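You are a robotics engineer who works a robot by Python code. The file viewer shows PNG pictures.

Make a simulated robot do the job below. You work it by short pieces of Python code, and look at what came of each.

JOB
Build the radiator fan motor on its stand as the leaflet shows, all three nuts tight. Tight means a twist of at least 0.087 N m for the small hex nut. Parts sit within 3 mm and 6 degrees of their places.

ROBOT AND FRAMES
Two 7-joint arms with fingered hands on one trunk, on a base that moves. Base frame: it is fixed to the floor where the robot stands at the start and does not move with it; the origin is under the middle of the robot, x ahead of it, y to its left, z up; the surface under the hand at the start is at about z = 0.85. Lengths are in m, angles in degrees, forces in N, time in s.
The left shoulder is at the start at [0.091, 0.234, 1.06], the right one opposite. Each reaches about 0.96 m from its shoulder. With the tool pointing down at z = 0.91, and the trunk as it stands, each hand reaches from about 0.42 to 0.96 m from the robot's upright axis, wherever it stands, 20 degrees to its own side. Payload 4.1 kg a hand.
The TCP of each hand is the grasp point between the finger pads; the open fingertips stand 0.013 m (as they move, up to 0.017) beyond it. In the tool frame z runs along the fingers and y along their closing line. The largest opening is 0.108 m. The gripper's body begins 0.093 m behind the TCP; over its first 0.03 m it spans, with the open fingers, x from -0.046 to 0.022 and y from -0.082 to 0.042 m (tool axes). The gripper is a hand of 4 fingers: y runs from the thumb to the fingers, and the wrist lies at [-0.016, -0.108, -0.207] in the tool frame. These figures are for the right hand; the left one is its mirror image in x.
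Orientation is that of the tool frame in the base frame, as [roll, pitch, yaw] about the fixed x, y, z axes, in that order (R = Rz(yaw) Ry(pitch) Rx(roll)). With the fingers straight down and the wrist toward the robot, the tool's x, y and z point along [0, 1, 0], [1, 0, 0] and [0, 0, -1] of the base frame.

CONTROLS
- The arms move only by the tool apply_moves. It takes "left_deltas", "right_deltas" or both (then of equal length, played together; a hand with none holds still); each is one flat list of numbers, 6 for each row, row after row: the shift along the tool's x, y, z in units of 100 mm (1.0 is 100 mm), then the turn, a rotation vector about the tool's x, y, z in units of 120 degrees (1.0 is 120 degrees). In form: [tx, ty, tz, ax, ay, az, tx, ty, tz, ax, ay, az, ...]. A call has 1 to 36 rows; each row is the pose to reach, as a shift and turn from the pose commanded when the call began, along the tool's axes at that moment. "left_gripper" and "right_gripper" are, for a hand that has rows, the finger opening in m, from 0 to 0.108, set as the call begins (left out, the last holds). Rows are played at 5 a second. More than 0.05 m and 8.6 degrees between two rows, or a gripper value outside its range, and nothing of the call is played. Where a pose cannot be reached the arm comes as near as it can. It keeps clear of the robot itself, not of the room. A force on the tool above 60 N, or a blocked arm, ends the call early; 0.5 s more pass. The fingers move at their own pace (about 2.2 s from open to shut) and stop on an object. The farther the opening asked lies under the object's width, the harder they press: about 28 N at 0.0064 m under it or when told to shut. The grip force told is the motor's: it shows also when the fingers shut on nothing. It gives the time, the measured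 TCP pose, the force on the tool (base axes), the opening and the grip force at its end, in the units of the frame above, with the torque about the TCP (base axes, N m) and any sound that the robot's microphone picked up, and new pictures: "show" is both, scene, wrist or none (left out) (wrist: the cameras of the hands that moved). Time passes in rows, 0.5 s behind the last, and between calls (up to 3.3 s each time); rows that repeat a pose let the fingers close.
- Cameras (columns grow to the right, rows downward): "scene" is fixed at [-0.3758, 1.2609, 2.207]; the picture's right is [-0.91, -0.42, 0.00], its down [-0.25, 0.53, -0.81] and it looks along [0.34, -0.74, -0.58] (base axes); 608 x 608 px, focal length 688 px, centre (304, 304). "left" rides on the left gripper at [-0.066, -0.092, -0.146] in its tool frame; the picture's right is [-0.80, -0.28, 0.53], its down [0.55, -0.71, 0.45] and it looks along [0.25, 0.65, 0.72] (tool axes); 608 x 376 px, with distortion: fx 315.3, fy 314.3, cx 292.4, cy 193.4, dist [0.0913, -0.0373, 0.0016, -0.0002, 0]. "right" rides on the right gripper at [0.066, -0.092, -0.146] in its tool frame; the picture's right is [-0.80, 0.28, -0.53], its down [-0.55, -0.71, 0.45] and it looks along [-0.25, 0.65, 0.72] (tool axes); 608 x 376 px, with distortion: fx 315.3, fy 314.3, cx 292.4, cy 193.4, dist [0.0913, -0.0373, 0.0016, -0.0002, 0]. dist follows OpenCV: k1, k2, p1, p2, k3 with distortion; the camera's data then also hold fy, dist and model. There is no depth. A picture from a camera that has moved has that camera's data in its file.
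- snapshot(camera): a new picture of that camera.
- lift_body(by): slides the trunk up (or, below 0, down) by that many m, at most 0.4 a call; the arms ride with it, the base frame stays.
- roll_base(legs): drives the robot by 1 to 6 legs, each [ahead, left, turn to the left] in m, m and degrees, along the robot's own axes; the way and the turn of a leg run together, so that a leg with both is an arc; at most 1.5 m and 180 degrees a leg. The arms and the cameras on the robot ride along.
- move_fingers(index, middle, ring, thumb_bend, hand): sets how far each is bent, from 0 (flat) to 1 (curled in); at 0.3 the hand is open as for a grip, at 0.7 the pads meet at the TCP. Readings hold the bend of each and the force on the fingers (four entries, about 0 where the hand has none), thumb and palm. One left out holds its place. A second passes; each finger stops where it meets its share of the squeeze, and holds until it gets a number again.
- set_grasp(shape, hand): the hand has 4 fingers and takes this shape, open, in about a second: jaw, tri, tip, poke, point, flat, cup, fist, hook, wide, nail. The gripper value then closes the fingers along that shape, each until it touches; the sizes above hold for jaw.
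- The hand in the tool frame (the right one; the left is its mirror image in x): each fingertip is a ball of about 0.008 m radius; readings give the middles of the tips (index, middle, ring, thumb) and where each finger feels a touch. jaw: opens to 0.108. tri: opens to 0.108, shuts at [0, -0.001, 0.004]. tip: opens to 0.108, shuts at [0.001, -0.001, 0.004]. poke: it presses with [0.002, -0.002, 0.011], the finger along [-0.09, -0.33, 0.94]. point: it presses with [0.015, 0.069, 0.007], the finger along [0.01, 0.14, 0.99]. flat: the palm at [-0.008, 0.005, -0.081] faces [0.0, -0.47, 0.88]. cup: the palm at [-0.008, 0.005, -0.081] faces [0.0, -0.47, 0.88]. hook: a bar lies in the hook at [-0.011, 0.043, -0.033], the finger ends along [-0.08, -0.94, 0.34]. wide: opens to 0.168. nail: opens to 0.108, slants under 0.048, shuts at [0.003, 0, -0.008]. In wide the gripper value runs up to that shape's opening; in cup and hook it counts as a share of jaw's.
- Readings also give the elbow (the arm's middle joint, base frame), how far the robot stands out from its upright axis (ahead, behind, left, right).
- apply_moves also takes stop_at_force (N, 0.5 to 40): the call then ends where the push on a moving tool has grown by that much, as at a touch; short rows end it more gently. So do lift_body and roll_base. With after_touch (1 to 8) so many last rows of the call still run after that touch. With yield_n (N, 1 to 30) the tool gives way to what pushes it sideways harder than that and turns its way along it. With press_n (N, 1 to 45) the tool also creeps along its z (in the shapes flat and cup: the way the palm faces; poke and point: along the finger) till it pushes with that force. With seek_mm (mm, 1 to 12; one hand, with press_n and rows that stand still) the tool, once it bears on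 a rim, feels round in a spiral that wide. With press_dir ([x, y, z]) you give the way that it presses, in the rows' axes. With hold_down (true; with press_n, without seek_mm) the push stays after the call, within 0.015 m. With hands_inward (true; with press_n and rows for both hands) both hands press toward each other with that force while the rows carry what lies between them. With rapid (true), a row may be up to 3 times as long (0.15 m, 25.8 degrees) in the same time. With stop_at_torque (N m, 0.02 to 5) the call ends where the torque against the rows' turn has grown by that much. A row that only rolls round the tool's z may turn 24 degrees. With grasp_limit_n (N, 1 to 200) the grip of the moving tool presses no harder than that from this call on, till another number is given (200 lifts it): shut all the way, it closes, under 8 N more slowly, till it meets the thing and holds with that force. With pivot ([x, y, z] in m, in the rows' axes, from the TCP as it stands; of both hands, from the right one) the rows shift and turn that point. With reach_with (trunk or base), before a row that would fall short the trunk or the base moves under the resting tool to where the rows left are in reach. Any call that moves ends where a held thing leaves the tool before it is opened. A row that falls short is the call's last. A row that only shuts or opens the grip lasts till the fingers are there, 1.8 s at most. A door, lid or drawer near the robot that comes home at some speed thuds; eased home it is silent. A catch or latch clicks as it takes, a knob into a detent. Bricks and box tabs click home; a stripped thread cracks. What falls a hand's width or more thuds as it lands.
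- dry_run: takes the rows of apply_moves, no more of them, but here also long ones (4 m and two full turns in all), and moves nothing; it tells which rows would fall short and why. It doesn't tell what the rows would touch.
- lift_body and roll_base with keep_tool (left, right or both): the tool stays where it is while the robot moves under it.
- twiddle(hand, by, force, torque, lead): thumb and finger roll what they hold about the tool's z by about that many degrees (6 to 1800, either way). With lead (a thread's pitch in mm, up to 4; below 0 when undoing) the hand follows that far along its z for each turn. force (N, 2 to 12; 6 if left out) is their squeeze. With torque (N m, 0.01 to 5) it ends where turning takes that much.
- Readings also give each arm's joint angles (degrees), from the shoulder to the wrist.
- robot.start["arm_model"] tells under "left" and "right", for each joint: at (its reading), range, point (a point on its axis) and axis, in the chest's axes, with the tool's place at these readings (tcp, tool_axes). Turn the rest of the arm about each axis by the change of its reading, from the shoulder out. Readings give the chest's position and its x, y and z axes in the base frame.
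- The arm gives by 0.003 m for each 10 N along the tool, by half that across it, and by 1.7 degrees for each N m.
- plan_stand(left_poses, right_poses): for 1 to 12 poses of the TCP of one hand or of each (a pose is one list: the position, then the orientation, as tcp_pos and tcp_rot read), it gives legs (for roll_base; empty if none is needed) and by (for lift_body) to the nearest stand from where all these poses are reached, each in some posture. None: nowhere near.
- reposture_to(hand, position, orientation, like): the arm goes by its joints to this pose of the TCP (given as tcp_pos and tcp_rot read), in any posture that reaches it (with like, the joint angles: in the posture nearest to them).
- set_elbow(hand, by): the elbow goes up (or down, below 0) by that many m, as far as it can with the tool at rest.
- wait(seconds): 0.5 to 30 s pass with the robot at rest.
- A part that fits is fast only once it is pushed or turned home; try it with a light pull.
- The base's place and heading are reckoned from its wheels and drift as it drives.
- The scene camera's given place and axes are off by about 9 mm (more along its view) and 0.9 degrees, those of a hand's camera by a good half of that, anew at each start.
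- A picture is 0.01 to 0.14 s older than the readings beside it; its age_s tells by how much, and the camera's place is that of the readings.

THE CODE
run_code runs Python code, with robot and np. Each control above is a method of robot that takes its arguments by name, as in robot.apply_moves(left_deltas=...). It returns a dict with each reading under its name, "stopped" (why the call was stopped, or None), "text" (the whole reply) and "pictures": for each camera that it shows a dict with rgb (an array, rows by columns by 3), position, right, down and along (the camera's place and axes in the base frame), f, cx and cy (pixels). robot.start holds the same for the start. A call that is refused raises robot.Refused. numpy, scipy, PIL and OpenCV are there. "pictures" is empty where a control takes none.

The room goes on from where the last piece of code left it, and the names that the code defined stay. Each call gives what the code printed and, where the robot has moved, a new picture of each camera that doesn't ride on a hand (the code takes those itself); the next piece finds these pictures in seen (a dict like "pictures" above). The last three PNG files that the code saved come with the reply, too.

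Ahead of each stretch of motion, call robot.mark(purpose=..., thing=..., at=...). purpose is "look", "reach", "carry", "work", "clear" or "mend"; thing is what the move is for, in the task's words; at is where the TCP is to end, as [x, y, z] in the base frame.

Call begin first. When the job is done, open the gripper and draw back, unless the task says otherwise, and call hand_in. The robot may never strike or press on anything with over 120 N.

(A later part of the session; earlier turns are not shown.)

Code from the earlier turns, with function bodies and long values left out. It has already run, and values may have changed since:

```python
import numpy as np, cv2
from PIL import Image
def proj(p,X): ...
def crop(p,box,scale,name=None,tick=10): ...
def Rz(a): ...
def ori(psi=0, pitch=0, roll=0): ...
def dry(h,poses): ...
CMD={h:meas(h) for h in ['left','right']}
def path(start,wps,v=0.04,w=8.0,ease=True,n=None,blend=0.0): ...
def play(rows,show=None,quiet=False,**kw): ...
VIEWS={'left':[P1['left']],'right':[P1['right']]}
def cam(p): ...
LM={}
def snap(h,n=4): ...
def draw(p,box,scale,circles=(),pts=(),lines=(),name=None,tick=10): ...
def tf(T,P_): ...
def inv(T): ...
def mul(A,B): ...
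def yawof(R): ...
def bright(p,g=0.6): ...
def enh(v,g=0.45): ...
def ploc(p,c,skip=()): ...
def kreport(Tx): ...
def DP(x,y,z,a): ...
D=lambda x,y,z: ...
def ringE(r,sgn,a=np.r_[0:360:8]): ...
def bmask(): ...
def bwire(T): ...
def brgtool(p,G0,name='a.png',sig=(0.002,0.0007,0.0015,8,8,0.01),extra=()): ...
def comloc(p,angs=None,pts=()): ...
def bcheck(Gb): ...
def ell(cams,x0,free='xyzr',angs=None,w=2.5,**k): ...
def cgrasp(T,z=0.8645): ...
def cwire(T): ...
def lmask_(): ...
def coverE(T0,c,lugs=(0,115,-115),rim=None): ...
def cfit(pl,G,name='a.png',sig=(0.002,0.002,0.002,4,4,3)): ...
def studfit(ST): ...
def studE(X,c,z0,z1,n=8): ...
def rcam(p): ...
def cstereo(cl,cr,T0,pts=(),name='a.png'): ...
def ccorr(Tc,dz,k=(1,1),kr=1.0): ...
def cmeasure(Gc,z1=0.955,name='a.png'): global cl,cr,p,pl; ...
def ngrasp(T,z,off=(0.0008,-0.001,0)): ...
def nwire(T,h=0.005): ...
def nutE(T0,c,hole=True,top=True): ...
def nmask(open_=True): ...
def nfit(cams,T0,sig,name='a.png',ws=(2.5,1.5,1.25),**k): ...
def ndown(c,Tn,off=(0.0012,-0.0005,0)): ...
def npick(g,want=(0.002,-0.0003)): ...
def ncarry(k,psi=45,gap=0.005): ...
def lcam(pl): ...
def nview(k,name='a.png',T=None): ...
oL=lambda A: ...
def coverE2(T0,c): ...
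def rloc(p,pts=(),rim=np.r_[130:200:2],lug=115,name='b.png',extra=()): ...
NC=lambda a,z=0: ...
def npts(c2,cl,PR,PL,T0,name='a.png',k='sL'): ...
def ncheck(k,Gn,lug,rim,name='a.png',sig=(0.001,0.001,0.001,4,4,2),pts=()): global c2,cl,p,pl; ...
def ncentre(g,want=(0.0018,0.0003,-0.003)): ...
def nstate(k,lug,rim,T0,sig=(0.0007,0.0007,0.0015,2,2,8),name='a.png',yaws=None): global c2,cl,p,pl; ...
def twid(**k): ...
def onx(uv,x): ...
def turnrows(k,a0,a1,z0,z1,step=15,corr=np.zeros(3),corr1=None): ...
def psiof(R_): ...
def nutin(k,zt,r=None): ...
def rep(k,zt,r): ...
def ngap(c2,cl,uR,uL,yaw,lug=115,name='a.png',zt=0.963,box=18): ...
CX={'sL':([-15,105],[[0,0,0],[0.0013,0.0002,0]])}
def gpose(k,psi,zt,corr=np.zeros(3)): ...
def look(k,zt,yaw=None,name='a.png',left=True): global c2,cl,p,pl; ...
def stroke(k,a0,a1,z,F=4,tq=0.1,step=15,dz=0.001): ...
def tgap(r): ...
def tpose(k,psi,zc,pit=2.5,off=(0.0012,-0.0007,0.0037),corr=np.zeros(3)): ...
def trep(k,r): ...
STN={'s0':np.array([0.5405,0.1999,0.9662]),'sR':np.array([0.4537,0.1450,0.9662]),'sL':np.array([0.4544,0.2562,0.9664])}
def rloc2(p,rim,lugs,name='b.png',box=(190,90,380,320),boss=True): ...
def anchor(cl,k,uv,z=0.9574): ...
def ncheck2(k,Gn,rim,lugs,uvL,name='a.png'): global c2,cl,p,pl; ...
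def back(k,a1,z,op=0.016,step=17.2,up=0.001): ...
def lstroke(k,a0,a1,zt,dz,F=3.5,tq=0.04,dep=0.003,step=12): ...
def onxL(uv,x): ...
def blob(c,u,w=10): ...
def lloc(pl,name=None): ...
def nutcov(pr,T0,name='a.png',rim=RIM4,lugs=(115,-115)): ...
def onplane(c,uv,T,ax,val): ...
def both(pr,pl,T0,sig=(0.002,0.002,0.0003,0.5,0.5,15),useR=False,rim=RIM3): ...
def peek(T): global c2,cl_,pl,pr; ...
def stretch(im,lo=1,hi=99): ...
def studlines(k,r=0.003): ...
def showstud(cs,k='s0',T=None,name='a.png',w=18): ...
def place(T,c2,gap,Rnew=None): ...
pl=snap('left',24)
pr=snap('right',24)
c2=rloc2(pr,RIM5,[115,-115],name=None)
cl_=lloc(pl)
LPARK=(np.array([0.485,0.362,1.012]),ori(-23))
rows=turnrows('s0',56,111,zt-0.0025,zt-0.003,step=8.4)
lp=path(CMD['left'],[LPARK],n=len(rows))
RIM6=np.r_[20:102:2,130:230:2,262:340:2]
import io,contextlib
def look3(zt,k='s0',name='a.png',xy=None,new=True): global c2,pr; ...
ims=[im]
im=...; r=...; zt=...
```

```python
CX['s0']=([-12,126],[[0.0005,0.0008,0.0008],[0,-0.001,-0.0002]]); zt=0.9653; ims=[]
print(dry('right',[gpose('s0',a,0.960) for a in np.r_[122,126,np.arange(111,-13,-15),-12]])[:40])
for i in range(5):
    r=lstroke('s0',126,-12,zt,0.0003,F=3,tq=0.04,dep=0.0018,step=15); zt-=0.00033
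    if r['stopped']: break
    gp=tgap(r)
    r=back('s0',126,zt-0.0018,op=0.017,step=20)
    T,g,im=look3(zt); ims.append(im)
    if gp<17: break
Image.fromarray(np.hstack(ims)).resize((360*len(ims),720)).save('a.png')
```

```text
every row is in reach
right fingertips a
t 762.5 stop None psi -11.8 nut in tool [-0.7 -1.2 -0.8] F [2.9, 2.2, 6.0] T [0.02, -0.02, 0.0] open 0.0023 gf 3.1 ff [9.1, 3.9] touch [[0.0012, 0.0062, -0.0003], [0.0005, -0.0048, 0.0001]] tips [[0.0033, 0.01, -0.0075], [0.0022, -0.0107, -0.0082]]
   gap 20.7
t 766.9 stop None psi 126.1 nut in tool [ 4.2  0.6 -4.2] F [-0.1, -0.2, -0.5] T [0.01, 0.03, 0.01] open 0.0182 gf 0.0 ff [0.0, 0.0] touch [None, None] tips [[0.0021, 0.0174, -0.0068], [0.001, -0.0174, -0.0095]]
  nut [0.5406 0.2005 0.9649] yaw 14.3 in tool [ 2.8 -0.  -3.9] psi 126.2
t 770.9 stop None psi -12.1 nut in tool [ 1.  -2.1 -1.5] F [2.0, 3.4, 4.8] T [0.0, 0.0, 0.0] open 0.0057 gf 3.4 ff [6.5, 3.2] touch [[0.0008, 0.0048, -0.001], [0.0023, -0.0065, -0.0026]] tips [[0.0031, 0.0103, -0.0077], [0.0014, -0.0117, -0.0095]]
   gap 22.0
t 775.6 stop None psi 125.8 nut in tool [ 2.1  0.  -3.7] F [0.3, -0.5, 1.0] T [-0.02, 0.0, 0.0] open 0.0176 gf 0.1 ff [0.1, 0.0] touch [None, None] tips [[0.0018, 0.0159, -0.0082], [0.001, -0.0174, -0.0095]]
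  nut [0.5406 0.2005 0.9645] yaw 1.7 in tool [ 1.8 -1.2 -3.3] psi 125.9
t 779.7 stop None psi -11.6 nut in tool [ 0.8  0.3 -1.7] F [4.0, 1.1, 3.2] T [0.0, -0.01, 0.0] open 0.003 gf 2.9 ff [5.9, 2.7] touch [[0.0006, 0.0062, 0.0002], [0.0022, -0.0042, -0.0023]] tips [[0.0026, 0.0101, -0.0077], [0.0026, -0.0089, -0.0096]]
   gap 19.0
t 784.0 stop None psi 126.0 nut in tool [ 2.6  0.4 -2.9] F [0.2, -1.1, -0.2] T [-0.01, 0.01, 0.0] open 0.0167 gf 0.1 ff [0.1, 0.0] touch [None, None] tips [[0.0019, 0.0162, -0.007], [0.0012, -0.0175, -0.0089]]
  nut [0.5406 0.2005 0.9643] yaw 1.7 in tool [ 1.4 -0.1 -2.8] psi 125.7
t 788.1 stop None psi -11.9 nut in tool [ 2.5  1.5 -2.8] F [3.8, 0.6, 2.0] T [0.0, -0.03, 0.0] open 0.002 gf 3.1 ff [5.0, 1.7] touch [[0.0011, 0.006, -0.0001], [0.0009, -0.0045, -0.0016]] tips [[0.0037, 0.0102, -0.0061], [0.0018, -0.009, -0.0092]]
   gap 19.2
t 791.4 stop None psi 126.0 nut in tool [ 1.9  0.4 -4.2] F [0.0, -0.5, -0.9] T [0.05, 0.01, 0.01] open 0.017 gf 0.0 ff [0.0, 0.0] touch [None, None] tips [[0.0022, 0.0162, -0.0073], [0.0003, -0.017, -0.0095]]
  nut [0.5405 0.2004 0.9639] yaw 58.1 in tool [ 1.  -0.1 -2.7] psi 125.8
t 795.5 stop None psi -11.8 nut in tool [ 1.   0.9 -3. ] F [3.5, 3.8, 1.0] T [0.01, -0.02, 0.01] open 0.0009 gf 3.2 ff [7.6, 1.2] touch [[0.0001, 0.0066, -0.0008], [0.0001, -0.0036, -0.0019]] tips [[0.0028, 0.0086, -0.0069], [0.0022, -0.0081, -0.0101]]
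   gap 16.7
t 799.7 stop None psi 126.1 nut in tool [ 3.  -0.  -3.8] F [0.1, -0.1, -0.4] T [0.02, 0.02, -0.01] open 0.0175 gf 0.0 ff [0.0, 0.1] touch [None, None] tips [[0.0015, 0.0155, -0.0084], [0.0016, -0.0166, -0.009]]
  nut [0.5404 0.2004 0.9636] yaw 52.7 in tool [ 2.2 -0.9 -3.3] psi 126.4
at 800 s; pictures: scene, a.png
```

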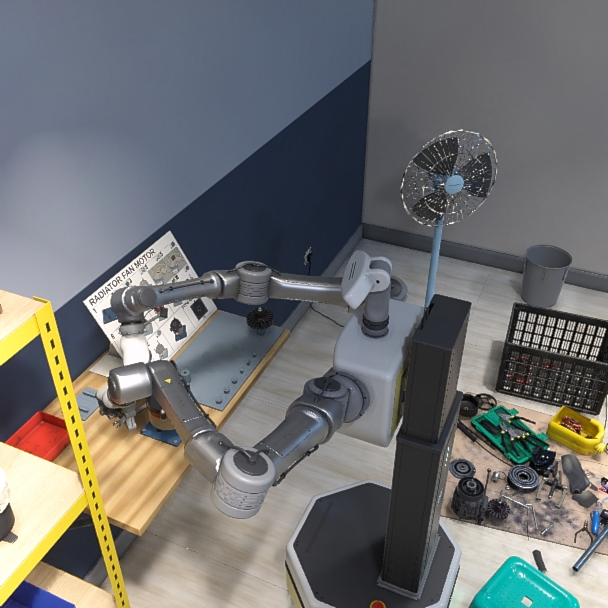

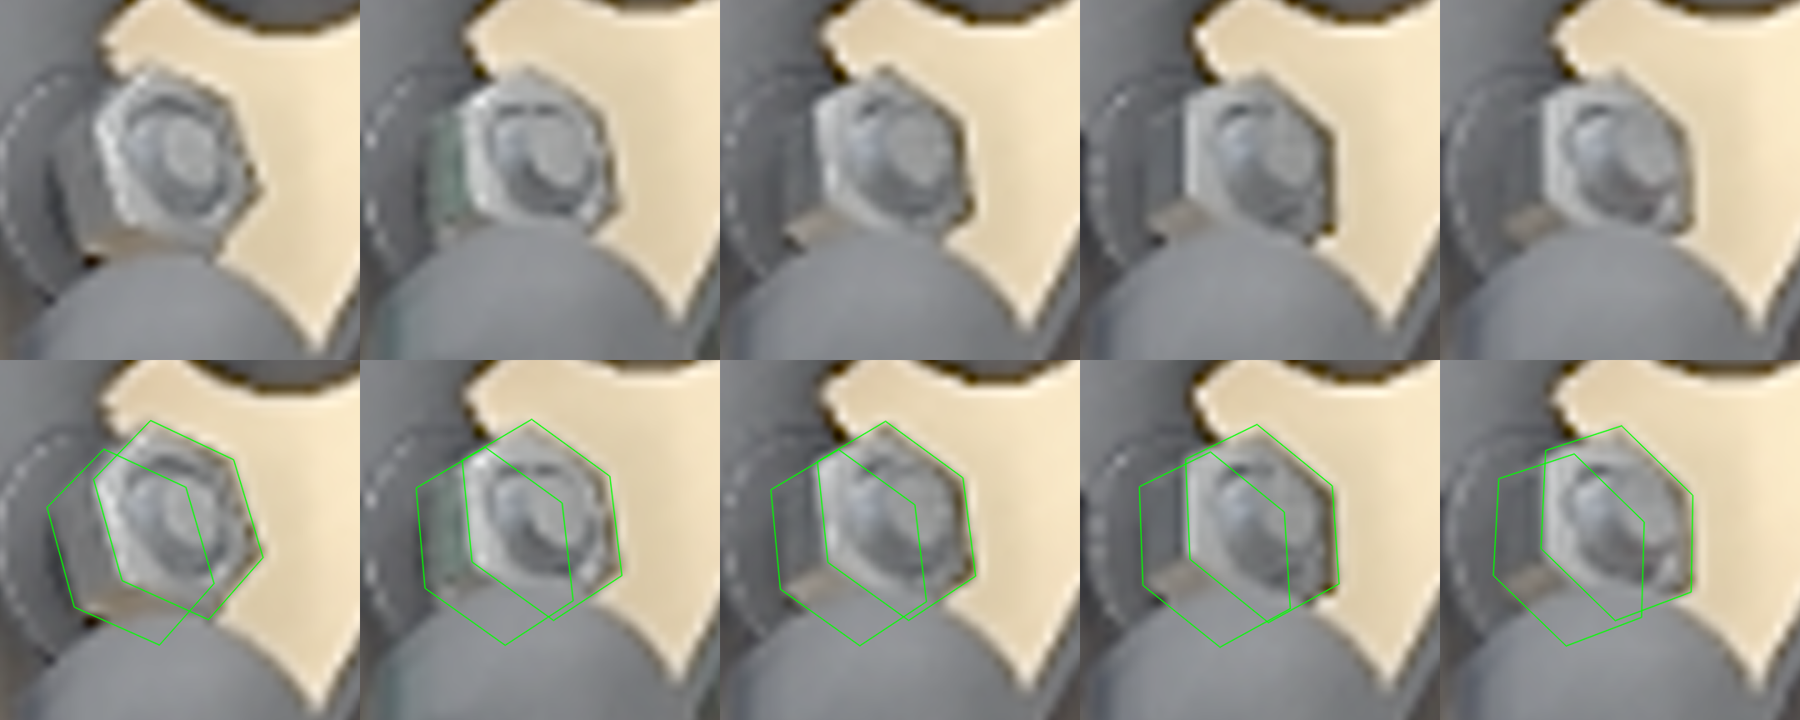

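```python
CX['s0']=([-12,126],[[0.0009,0.0015,0.0003],[0,-0.0008,-0.0003]]); zt=0.9636; ims=[]
for i in range(3):
    r=lstroke('s0',120,-12,zt,0.0003,F=3,tq=0.04,dep=0.0019,step=15); zt-=0.00033
    if r['stopped']: break
    gp=tgap(r)
    r=back('s0',120,zt-0.0019,op=0.017,step=20)
    T,g,im=look3(zt); ims.append(im)
    if gp<16.5: break
Image.fromarray(np.hstack(ims)).save('a.png')
```

```text
t 803.2 stop None psi -11.8 nut in tool [-1.4  0.8 -2.6] F [3.1, 1.7, 3.4] T [0.01, -0.01, -0.02] open 0.0049 gf 3.1 ff [5.7, 1.7] touch [[-0.0002, 0.0063, -0.0012], [-0.0004, -0.0041, -0.0022]] tips [[0.0024, 0.01, -0.0062], [0.0022, -0.0096, -0.009]]
   gap 19.6
t 807.3 stop None psi 119.9 nut in tool [ 0.6  0.1 -4.4] F [-0.7, -1.1, 0.9] T [-0.02, -0.01, -0.04] open 0.0167 gf 0.1 ff [0.1, 0.0] touch [None, None] tips [[0.0025, 0.0172, -0.0071], [0.0009, -0.0172, -0.0093]]
  nut [0.5404 0.2005 0.9633] yaw 50.6 in tool [ 0.8 -1.2 -3.3] psi 120.2
t 811.1 stop None psi -12.0 nut in tool [-1.2  1.6 -2.9] F [2.6, 6.7, 3.0] T [-0.01, 0.01, 0.05] open 0.0005 gf 3.0 ff [10.5, 3.8] touch [[-0.0007, 0.0056, -0.0019], [0.0003, -0.0029, -0.0029]] tips [[0.0026, 0.007, -0.007], [0.0019, -0.0092, -0.0093]]
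   gap 16.2
t 815.8 stop None psi 120.0 nut in tool [ 2.9 -0.5 -4.2] F [0.1, 0.1, -0.5] T [0.02, 0.0, 0.0] open 0.0169 gf 0.1 ff [0.0, 0.0] touch [None, None] tips [[0.0019, 0.0154, -0.0071], [0.0005, -0.0168, -0.0087]]
  nut [0.5404 0.2005 0.963 ] yaw 0.4 in tool [ 1.9 -1.4 -3.2] psi 120.3
at 816 s; pictures: scene, a.png
```

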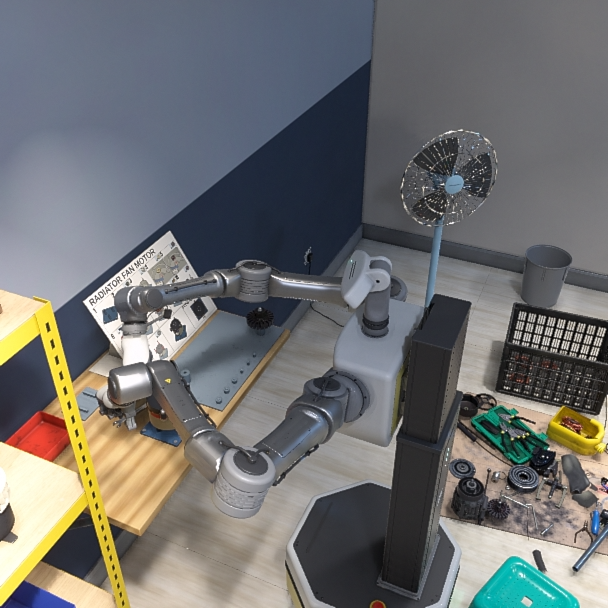

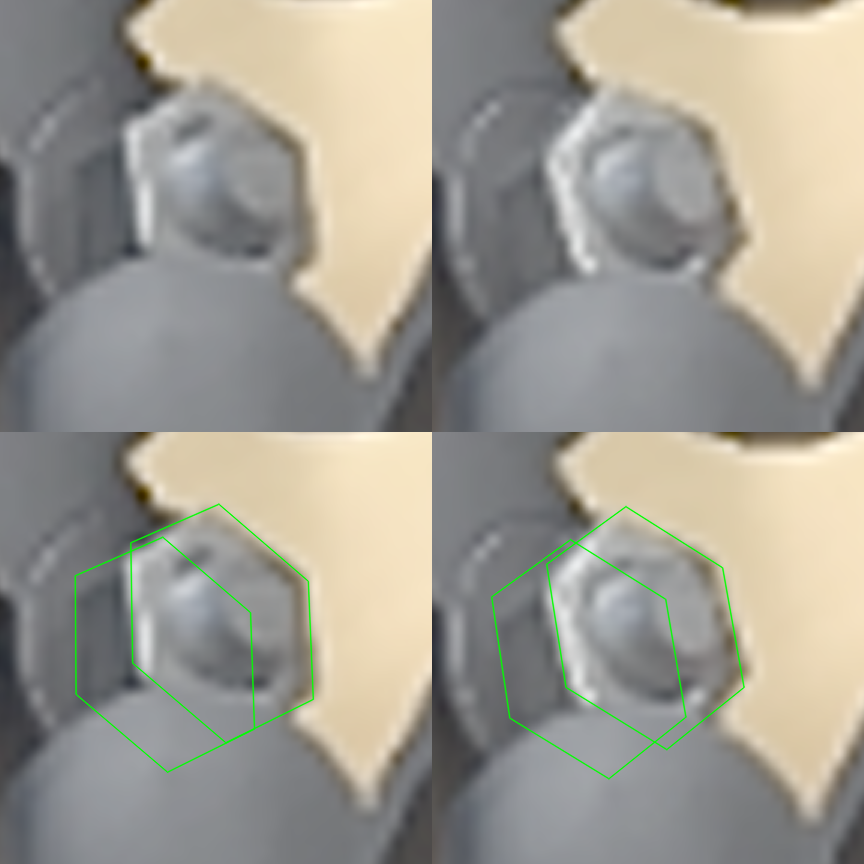

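```python
CX['s0']=([-12,126],[[0.0012,0.0013,0.0002],[0,-0.0012,-0.0003]]); zt=0.9630; ims=[]
for i in range(2):
    r=lstroke('s0',122,-6,zt,0.0003,F=3,tq=0.04,dep=0.0018,step=15); zt-=0.00033
    if r['stopped']: break
    gp=tgap(r)
    r=back('s0',122,zt-0.0018,op=0.017,step=20)
    T,g,im=look3(zt); ims.append(im)
    if gp<16: break
Image.fromarray(np.hstack(ims)).save('a.png')
```

```text
t 819.0 stop None psi -6.1 nut in tool [ 0.9  0.7 -1.1] F [4.6, 2.6, 5.1] T [0.0, 0.04, -0.02] open 0.0013 gf 3.5 ff [7.6, 3.0] touch [[0.0004, 0.0058, -0.0012], [0.0025, -0.0043, -0.002]] tips [[0.0036, 0.0099, -0.0057], [0.0022, -0.0097, -0.0097]]
   gap 19.6
t 823.5 stop None psi 122.1 nut in tool [ 1.8 -0.3 -5.2] F [0.5, -0.3, 0.4] T [-0.01, 0.0, -0.03] open 0.0168 gf 0.1 ff [0.0, 0.0] touch [None, None] tips [[0.002, 0.0174, -0.0078], [0.0012, -0.0167, -0.0083]]
  nut [0.5406 0.2004 0.9626] yaw 54.9 in tool [ 1.  -0.5 -3.4] psi 122.3
t 827.4 stop None psi -5.9 nut in tool [ 0.7 -0.3 -1.9] F [0.5, 1.4, 0.1] T [0.04, -0.01, -0.02] open 0.0024 gf 2.8 ff [3.4, 2.6] touch [[0.0004, 0.0071, -0.0003], [0.0012, -0.0043, -0.0013]] tips [[0.0031, 0.0106, -0.0073], [0.0018, -0.0088, -0.0076]]
   gap 19.4
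t 830.6 stop None psi 122.1 nut in tool [ 1.3  0.8 -3.6] F [-0.1, -0.3, -0.3] T [0.01, -0.01, -0.02] open 0.0144 gf 0.1 ff [0.0, 0.0] touch [None, None] tips [[0.0021, 0.0166, -0.0065], [0.0008, -0.0173, -0.0075]]
  nut [0.5408 0.2005 0.9625] yaw 12.2 in tool [ 1.  -0.1 -2.8] psi 122.3
at 831 s; pictures: scene, a.png
```

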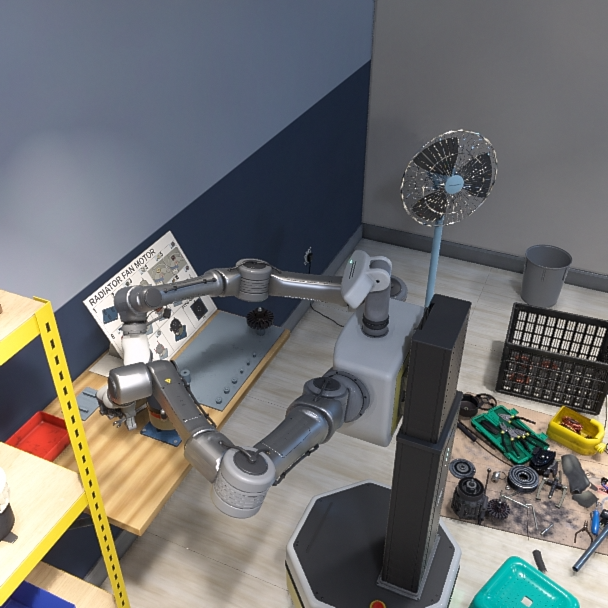

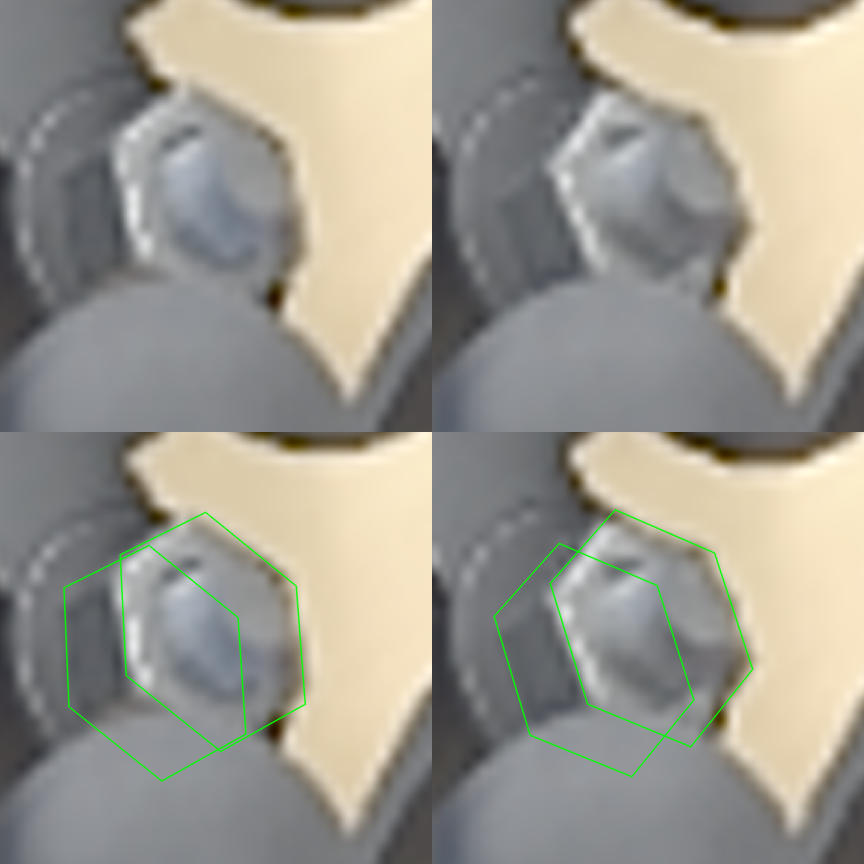

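```python
zt=0.9624
r=lstroke('s0',128,28,zt,0.0002,F=3.2,tq=0.04,dep=0.002,step=13)
p0,Rr=CMD['right']; r=play({'right':[(p0,Rr),(p0,Rr),(p0+[0,0,0.001],Rr)]},right_gripper=0.018,quiet=True)
T,g,im=look3(zt); pl=snap('left',16); cl_=lloc(pl); u=proj(cl_,T[0])[0].round().astype(int); bx=(u[0]-18,u[1]-16,u[0]+18,u[1]+20)
im2=np.vstack([crop(cl_,bx,12,None,tick=0),draw(cl_,bx,12,lines=nwire(T)[:2],tick=0)])
Image.fromarray(np.hstack([im,im2])).save('a.png')
```

```text
t 833.8 stop None psi 28.0 nut in tool [-0.4  0.7 -2.1] F [0.3, 2.8, 2.9] T [0.02, 0.03, 0.03] open 0.0023 gf 3.1 ff [5.2, 2.9] touch [[0.0003, 0.0059, -0.0025], [0.0011, -0.0043, -0.0023]] tips [[0.0029, 0.0089, -0.0078], [0.003, -0.0091, -0.0095]]
   gap 18.0
  nut [0.5405 0.2004 0.9627] yaw 41.7 in tool [ 0.5  0.5 -3.7] psi 28.1
localize d [ 0.4  0.5 -1.7] [-0.21  0.12  0.37] res [[0.3, 0.5]]
at 836 s; pictures: scene, a.png
```

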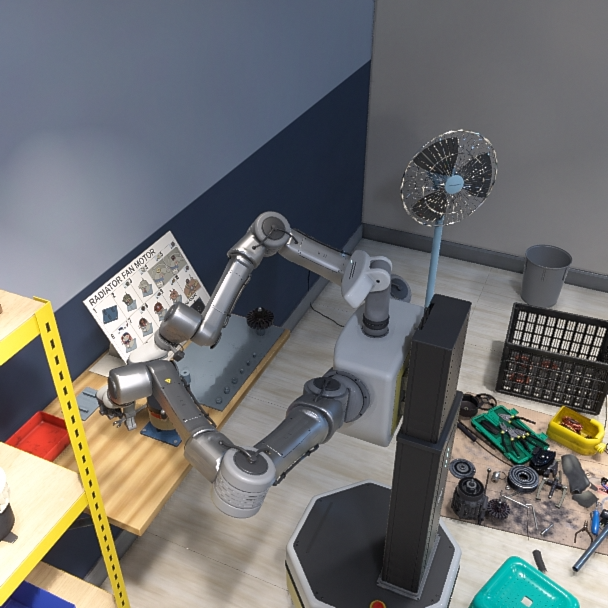

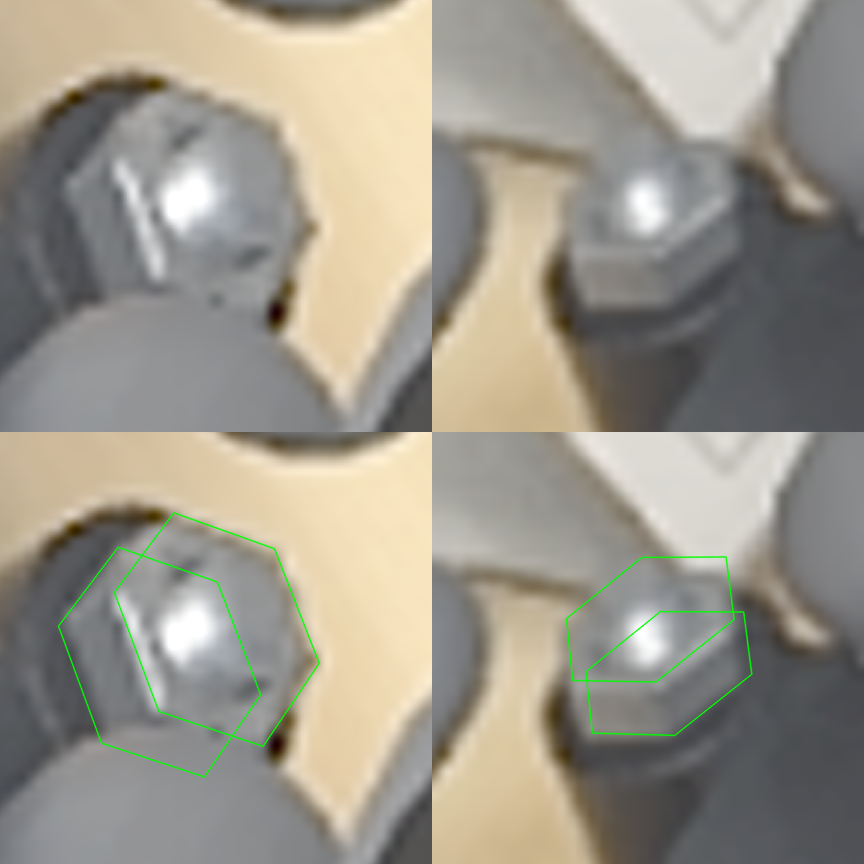

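```python
zt=0.9623
r=back('s0',104,zt-0.002,op=0.017,step=20)
r=lstroke('s0',104,4,zt,0.0002,F=3.2,tq=0.04,dep=0.002,step=13)
p0,Rr=CMD['right']; r=play({'right':[(p0,Rr),(p0,Rr),(p0+[0,0,0.001],Rr)]},right_gripper=0.018,quiet=True)
def look4(zt):
    global T,g,pl,cl_
    T,g,im=look3(zt); pl=snap('left',16); cl_=lloc(pl); u=proj(cl_,T[0])[0].round().astype(int); bx=(u[0]-18,u[1]-16,u[0]+18,u[1]+20)
    im2=np.vstack([crop(cl_,bx,12,None,tick=0),draw(cl_,bx,12,lines=nwire(T)[:2],tick=0)])
    Image.fromarray(np.hstack([im,im2])).save('a.png')
look4(zt)
```

```text
t 837.5 stop None psi 104.2 nut in tool [-0.4 -0.1 -3.8] F [0.0, 1.0, 0.7] T [-0.04, 0.0, -0.02] open 0.017 gf 0.1 ff [0.0, 0.0] touch [None, None] tips [[0.0018, 0.017, -0.0076], [0.0014, -0.0171, -0.0091]]
t 841.4 stop None psi 3.9 nut in tool [ 0.2  0.8 -2.2] F [1.7, -1.0, 2.8] T [0.04, -0.03, 0.06] open 0.003 gf 3.1 ff [4.4, 3.2] touch [[-0.0006, 0.006, -0.0011], [0.0005, -0.0035, -0.0026]] tips [[0.0023, 0.0099, -0.0065], [0.0025, -0.0088, -0.0079]]
   gap 18.7
  nut [0.5405 0.2004 0.9628] yaw 2.6 in tool [ 1.3  0.5 -3.9] psi 3.8
localize d [ 0.7  0.2 -0.9] [ 0.01 -0.21  0.19] res [[1.9, 0.6]]
at 843 s; pictures: scene, a.png
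```

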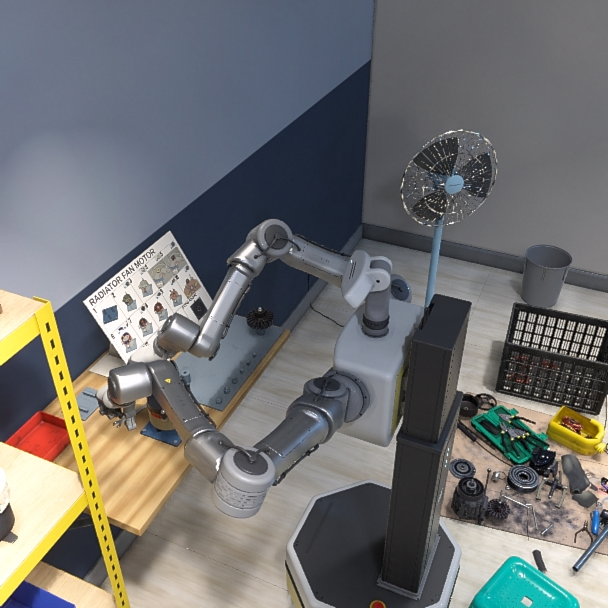

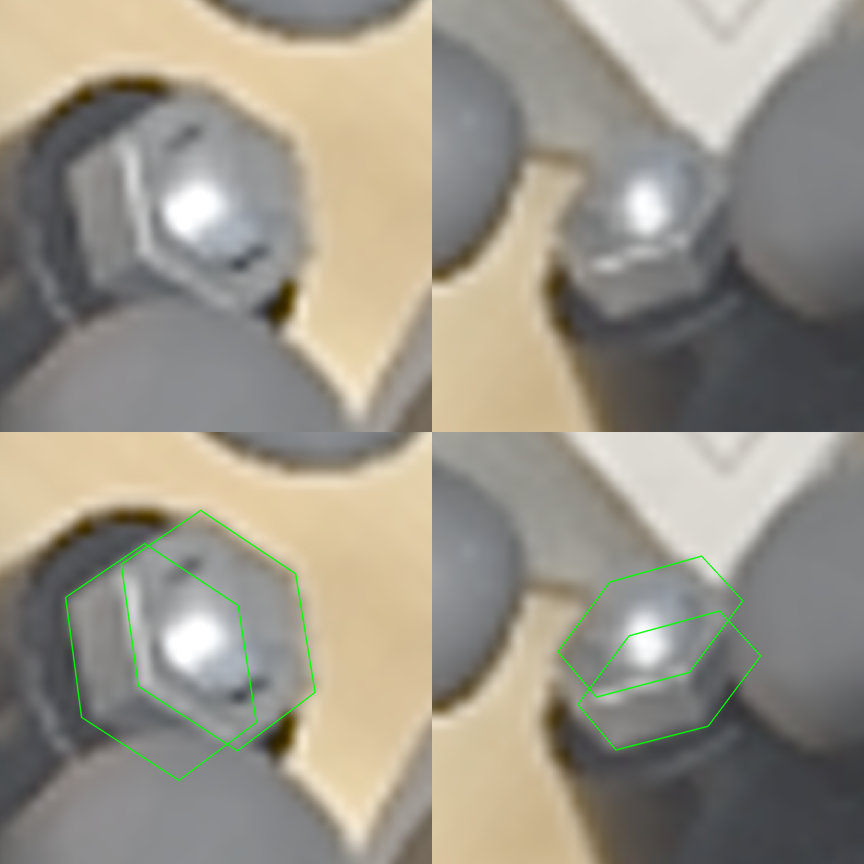

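```python
zt=0.9624
r=back('s0',122,zt-0.002,op=0.017,step=20)
r=lstroke('s0',122,28,zt,0.0002,F=3.2,tq=0.04,dep=0.002,step=13)
p0,Rr=CMD['right']; r=play({'right':[(p0,Rr),(p0,Rr),(p0+[0,0,0.001],Rr)]},right_gripper=0.018,quiet=True)
look4(zt)
```

```text
t 845.4 stop None psi 122.0 nut in tool [ 1.4 -0.5 -3.9] F [-0.1, 0.4, 0.8] T [-0.01, 0.05, -0.03] open 0.0171 gf 0.1 ff [0.1, 0.1] touch [None, None] tips [[0.0017, 0.0163, -0.0065], [0.0009, -0.0178, -0.0084]]
t 849.1 stop None psi 28.2 nut in tool [-4.8  1.3 -3.7] F [-2.1, 11.3, 0.6] T [0.0, -0.03, 0.03] open 0.001 gf 3.2 ff [10.8, 1.7] touch [[-0.001, 0.0043, -0.0011], [-0.002, -0.0014, -0.0013]] tips [[0.0037, 0.0066, -0.0069], [0.002, -0.0097, -0.0089]]
   gap 16.3
  nut [0.5405 0.2002 0.963 ] yaw 51.2 in tool [-0.2  1.6 -3.5] psi 28.5
localize d [ 0.4  0.8 -1.7] [-0.2  -0.    0.34] res [[0.2, 0.6]]
at 852 s; pictures: scene, a.png
```

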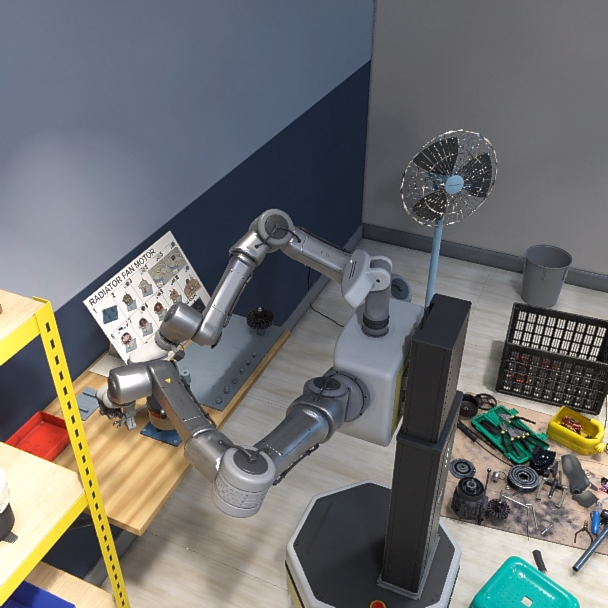

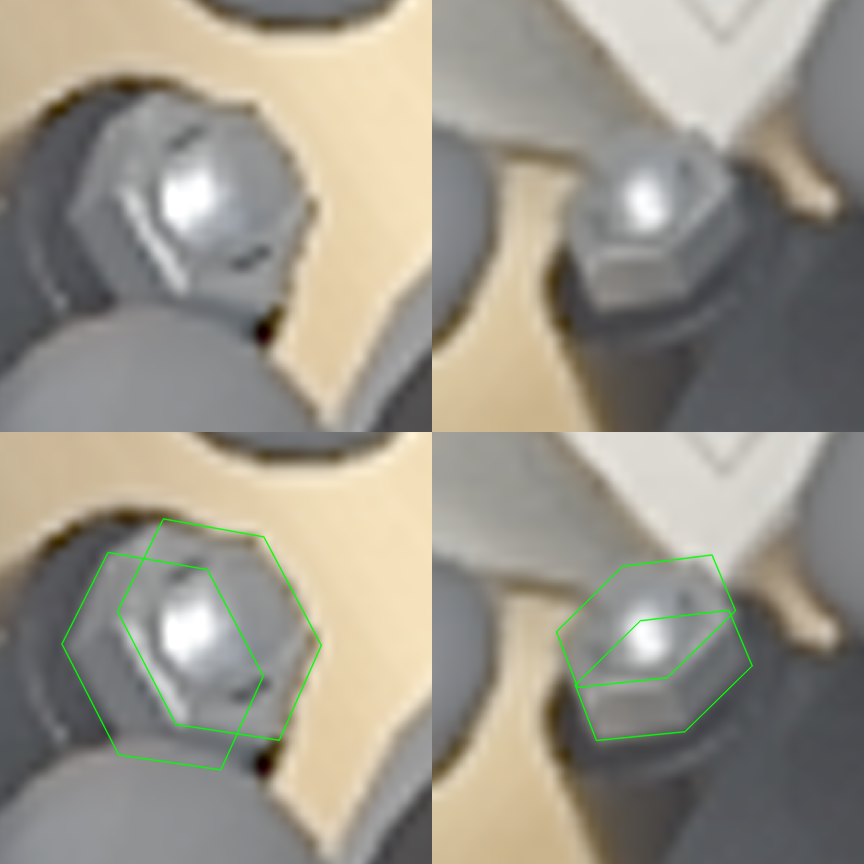

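```python
N3YAW=52
print({k:LM[k]['X'].round(4) for k in ('ring','jaw1','jaw2')})
cand=[]
for h in ('right','left'):
    for i,p in enumerate(VIEWS[h]):
        try: q=cam(p)
        except Exception: continue
        for nm in ('ring','jaw1'):
            X=LM[nm]['X']; u=proj(q,X)[0]; d=np.linalg.norm(X-q['position']); 
            if 15<u[0]<593 and 15<u[1]<360 and (X-q['position'])@q['along']>0.05:
                m=p.get('mask'); 
                cand.append((round(d,3),h,i,nm,u.round(0).tolist(),p['reading'].get('time_s',0)))
for nm in ('ring','jaw1'):
    print(nm); 
    for c_ in sorted([c_ for c_ in cand if c_[3]==nm])[:14]: print('  ',c_)
Image.fromarray(np.vstack([bright(pl,0.6)['rgb'],bright(pr,0.6)['rgb']])).resize((1216,1504),Image.LANCZOS).save('a.png')
```

```text
{'ring': array([0.5749, 0.143 , 0.8568]), 'jaw1': array([0.6076, 0.2676, 0.8523]), 'jaw2': array([0.6196, 0.2671, 0.853 ])}
ring
   (np.float64(0.202), 'left', 7, 'ring', [502.0, 268.0], 18.2)
   (np.float64(0.203), 'left', 9, 'ring', [499.0, 269.0], 23.3)
   (np.float64(0.205), 'left', 6, 'ring', [505.0, 268.0], 16.9)
   (np.float64(0.208), 'left', 10, 'ring', [503.0, 268.0], 24.8)
   (np.float64(0.212), 'left', 8, 'ring', [506.0, 272.0], 19.7)
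   (np.float64(0.23), 'left', 5, 'ring', [497.0, 275.0], 14.4)
   (np.float64(0.249), 'left', 132, 'ring', [248.0, 147.0], 667.7)
   (np.float64(0.25), 'left', 131, 'ring', [248.0, 148.0], 664.6)
   (np.float64(0.257), 'left', 130, 'ring', [259.0, 157.0], 663.5)
   (np.float64(0.258), 'left', 133, 'ring', [296.0, 143.0], 669.2)
   (np.float64(0.273), 'left', 45, 'ring', [517.0, 68.0], 224.8)
   (np.float64(0.278), 'left', 134, 'ring', [311.0, 90.0], 674.9)
   (np.float64(0.278), 'left', 135, 'ring', [261.0, 97.0], 676.3)
   (np.float64(0.279), 'left', 56, 'ring', [416.0, 206.0], 247.8)
jaw1
   (np.float64(0.195), 'left', 133, 'jaw1', [196.0, 278.0], 669.2)
   (np.float64(0.202), 'left', 132, 'jaw1', [116.0, 294.0], 667.7)
   (np.float64(0.203), 'left', 131, 'jaw1', [118.0, 293.0], 664.6)
   (np.float64(0.209), 'left', 130, 'jaw1', [140.0, 300.0], 663.5)
   (np.float64(0.22), 'left', 135, 'jaw1', [224.0, 246.0], 676.3)
   (np.float64(0.222), 'left', 3, 'jaw1', [433.0, 159.0], 8.8)
   (np.float64(0.222), 'left', 4, 'jaw1', [434.0, 160.0], 10.3)
   (np.float64(0.235), 'left', 134, 'jaw1', [252.0, 234.0], 674.9)
   (np.float64(0.236), 'left', 136, 'jaw1', [243.0, 253.0], 681.7)
   (np.float64(0.236), 'left', 137, 'jaw1', [243.0, 253.0], 681.7)
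   (np.float64(0.236), 'left', 138, 'jaw1', [243.0, 253.0], 681.7)
   (np.float64(0.241), 'left', 129, 'jaw1', [212.0, 297.0], 661.0)
   (np.float64(0.271), 'left', 7, 'jaw1', [400.0, 122.0], 18.2)
   (np.float64(0.272), 'left', 9, 'jaw1', [399.0, 123.0], 23.3)
at 852 s; pictures: a.png
```

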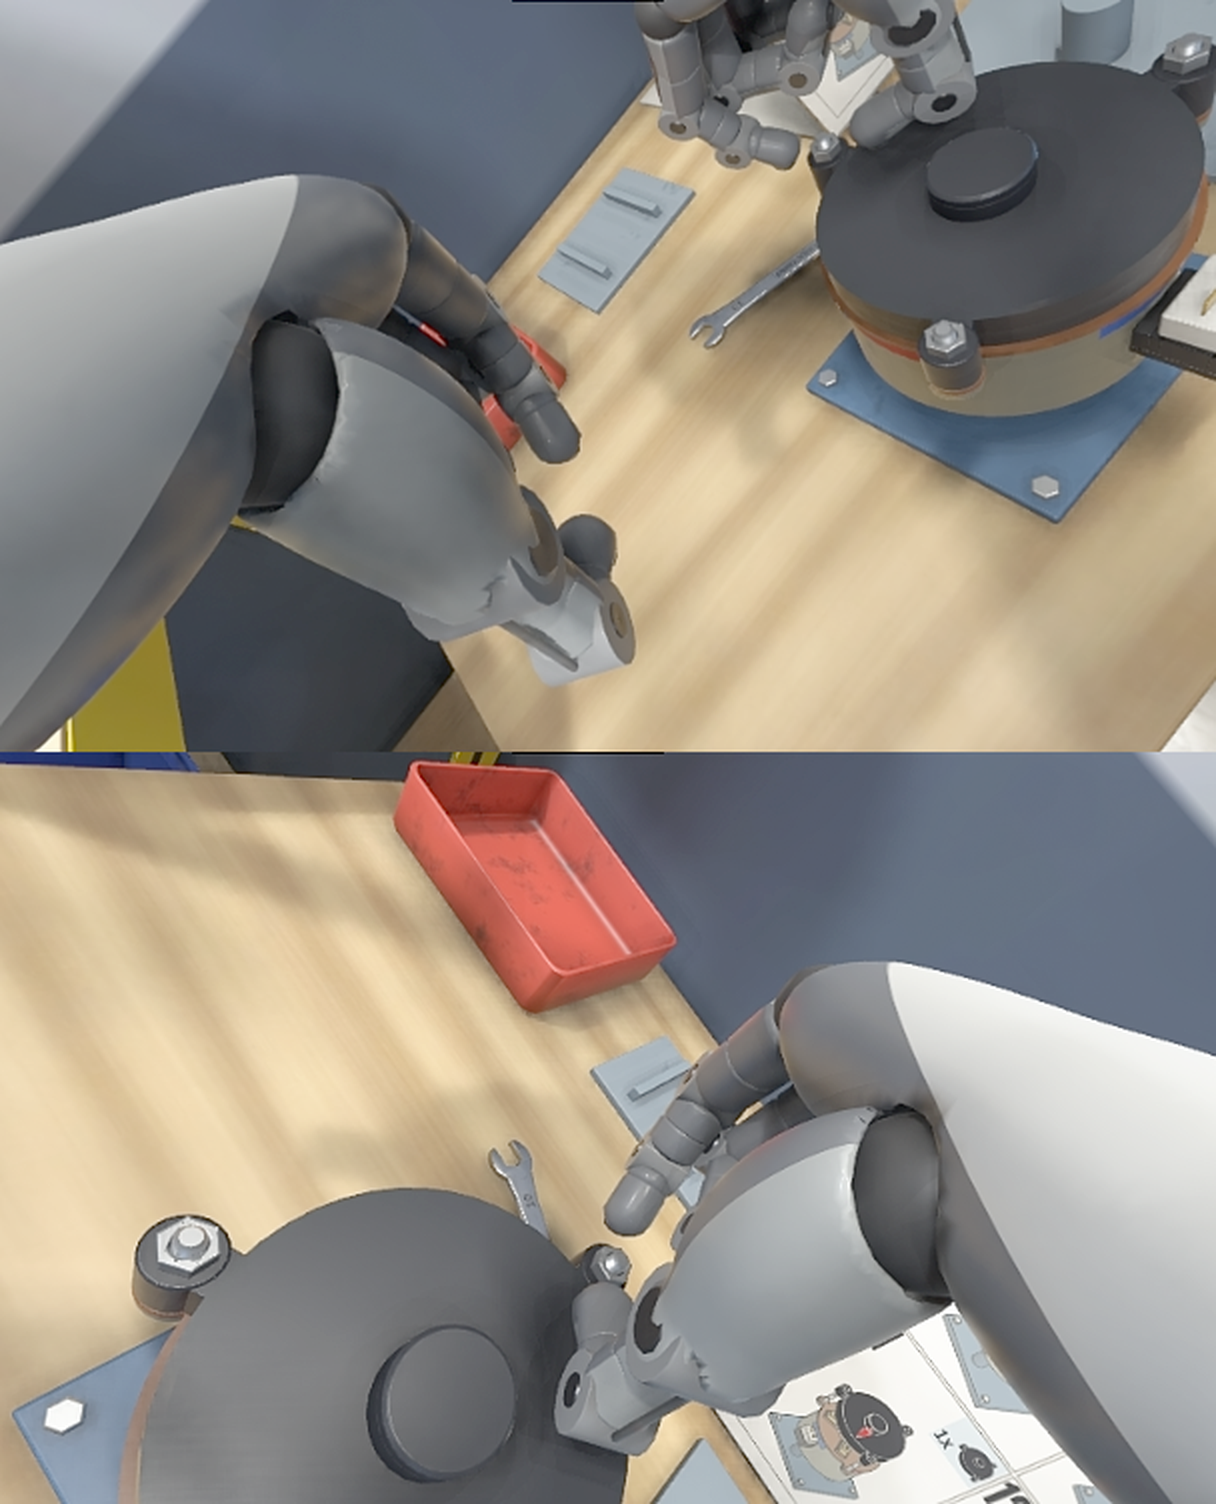

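```python
def rect(q,z,c,half,res,ang=0):
    # top view of plane z about c
    a=np.radians(ang); ex=np.array([np.cos(a),np.sin(a),0]); ey=np.array([-np.sin(a),np.cos(a),0])
    xs=np.arange(-half[0],half[0],res); ys=np.arange(half[1],-half[1],-res)
    G=np.r_[c[:2],z]+xs[None,:,None]*ex+ys[:,None,None]*ey
    uv=proj(q,G.reshape(-1,3)).reshape(len(ys),len(xs),2).astype(np.float32)
    return cv2.remap(np.ascontiguousarray(q['rgb']),uv[...,0],uv[...,1],cv2.INTER_CUBIC)
mid=(LM['ring']['X']+(LM['jaw1']['X']+LM['jaw2']['X'])/2)/2
i729=[i for i,p in enumerate(VIEWS['right']) if p['reading'].get('time_s')==729.0][-1]
rows=[]
for h,i in (('left',7),('left',5),('left',4),('left',3),('right',i729)):
    q=cam(bright(VIEWS[h][i],0.8)); im=rect(q,0.854,mid,(0.085,0.016),0.0001,72.7); cv2.putText(im,f'{h}{i} {q["position"].round(2)}',(5,20),0,0.6,(255,0,0),2); rows.append(im)
Image.fromarray(np.vstack(rows)).save('a.png')
Image.fromarray(np.hstack([crop(cam(VIEWS['left'][7]),(380,105,530,295),6),crop(cam(VIEWS['left'][133]),(170,120,320,310),6)])).save('b.png')
```

```text
at 852 s; pictures: a.png, b.png
```

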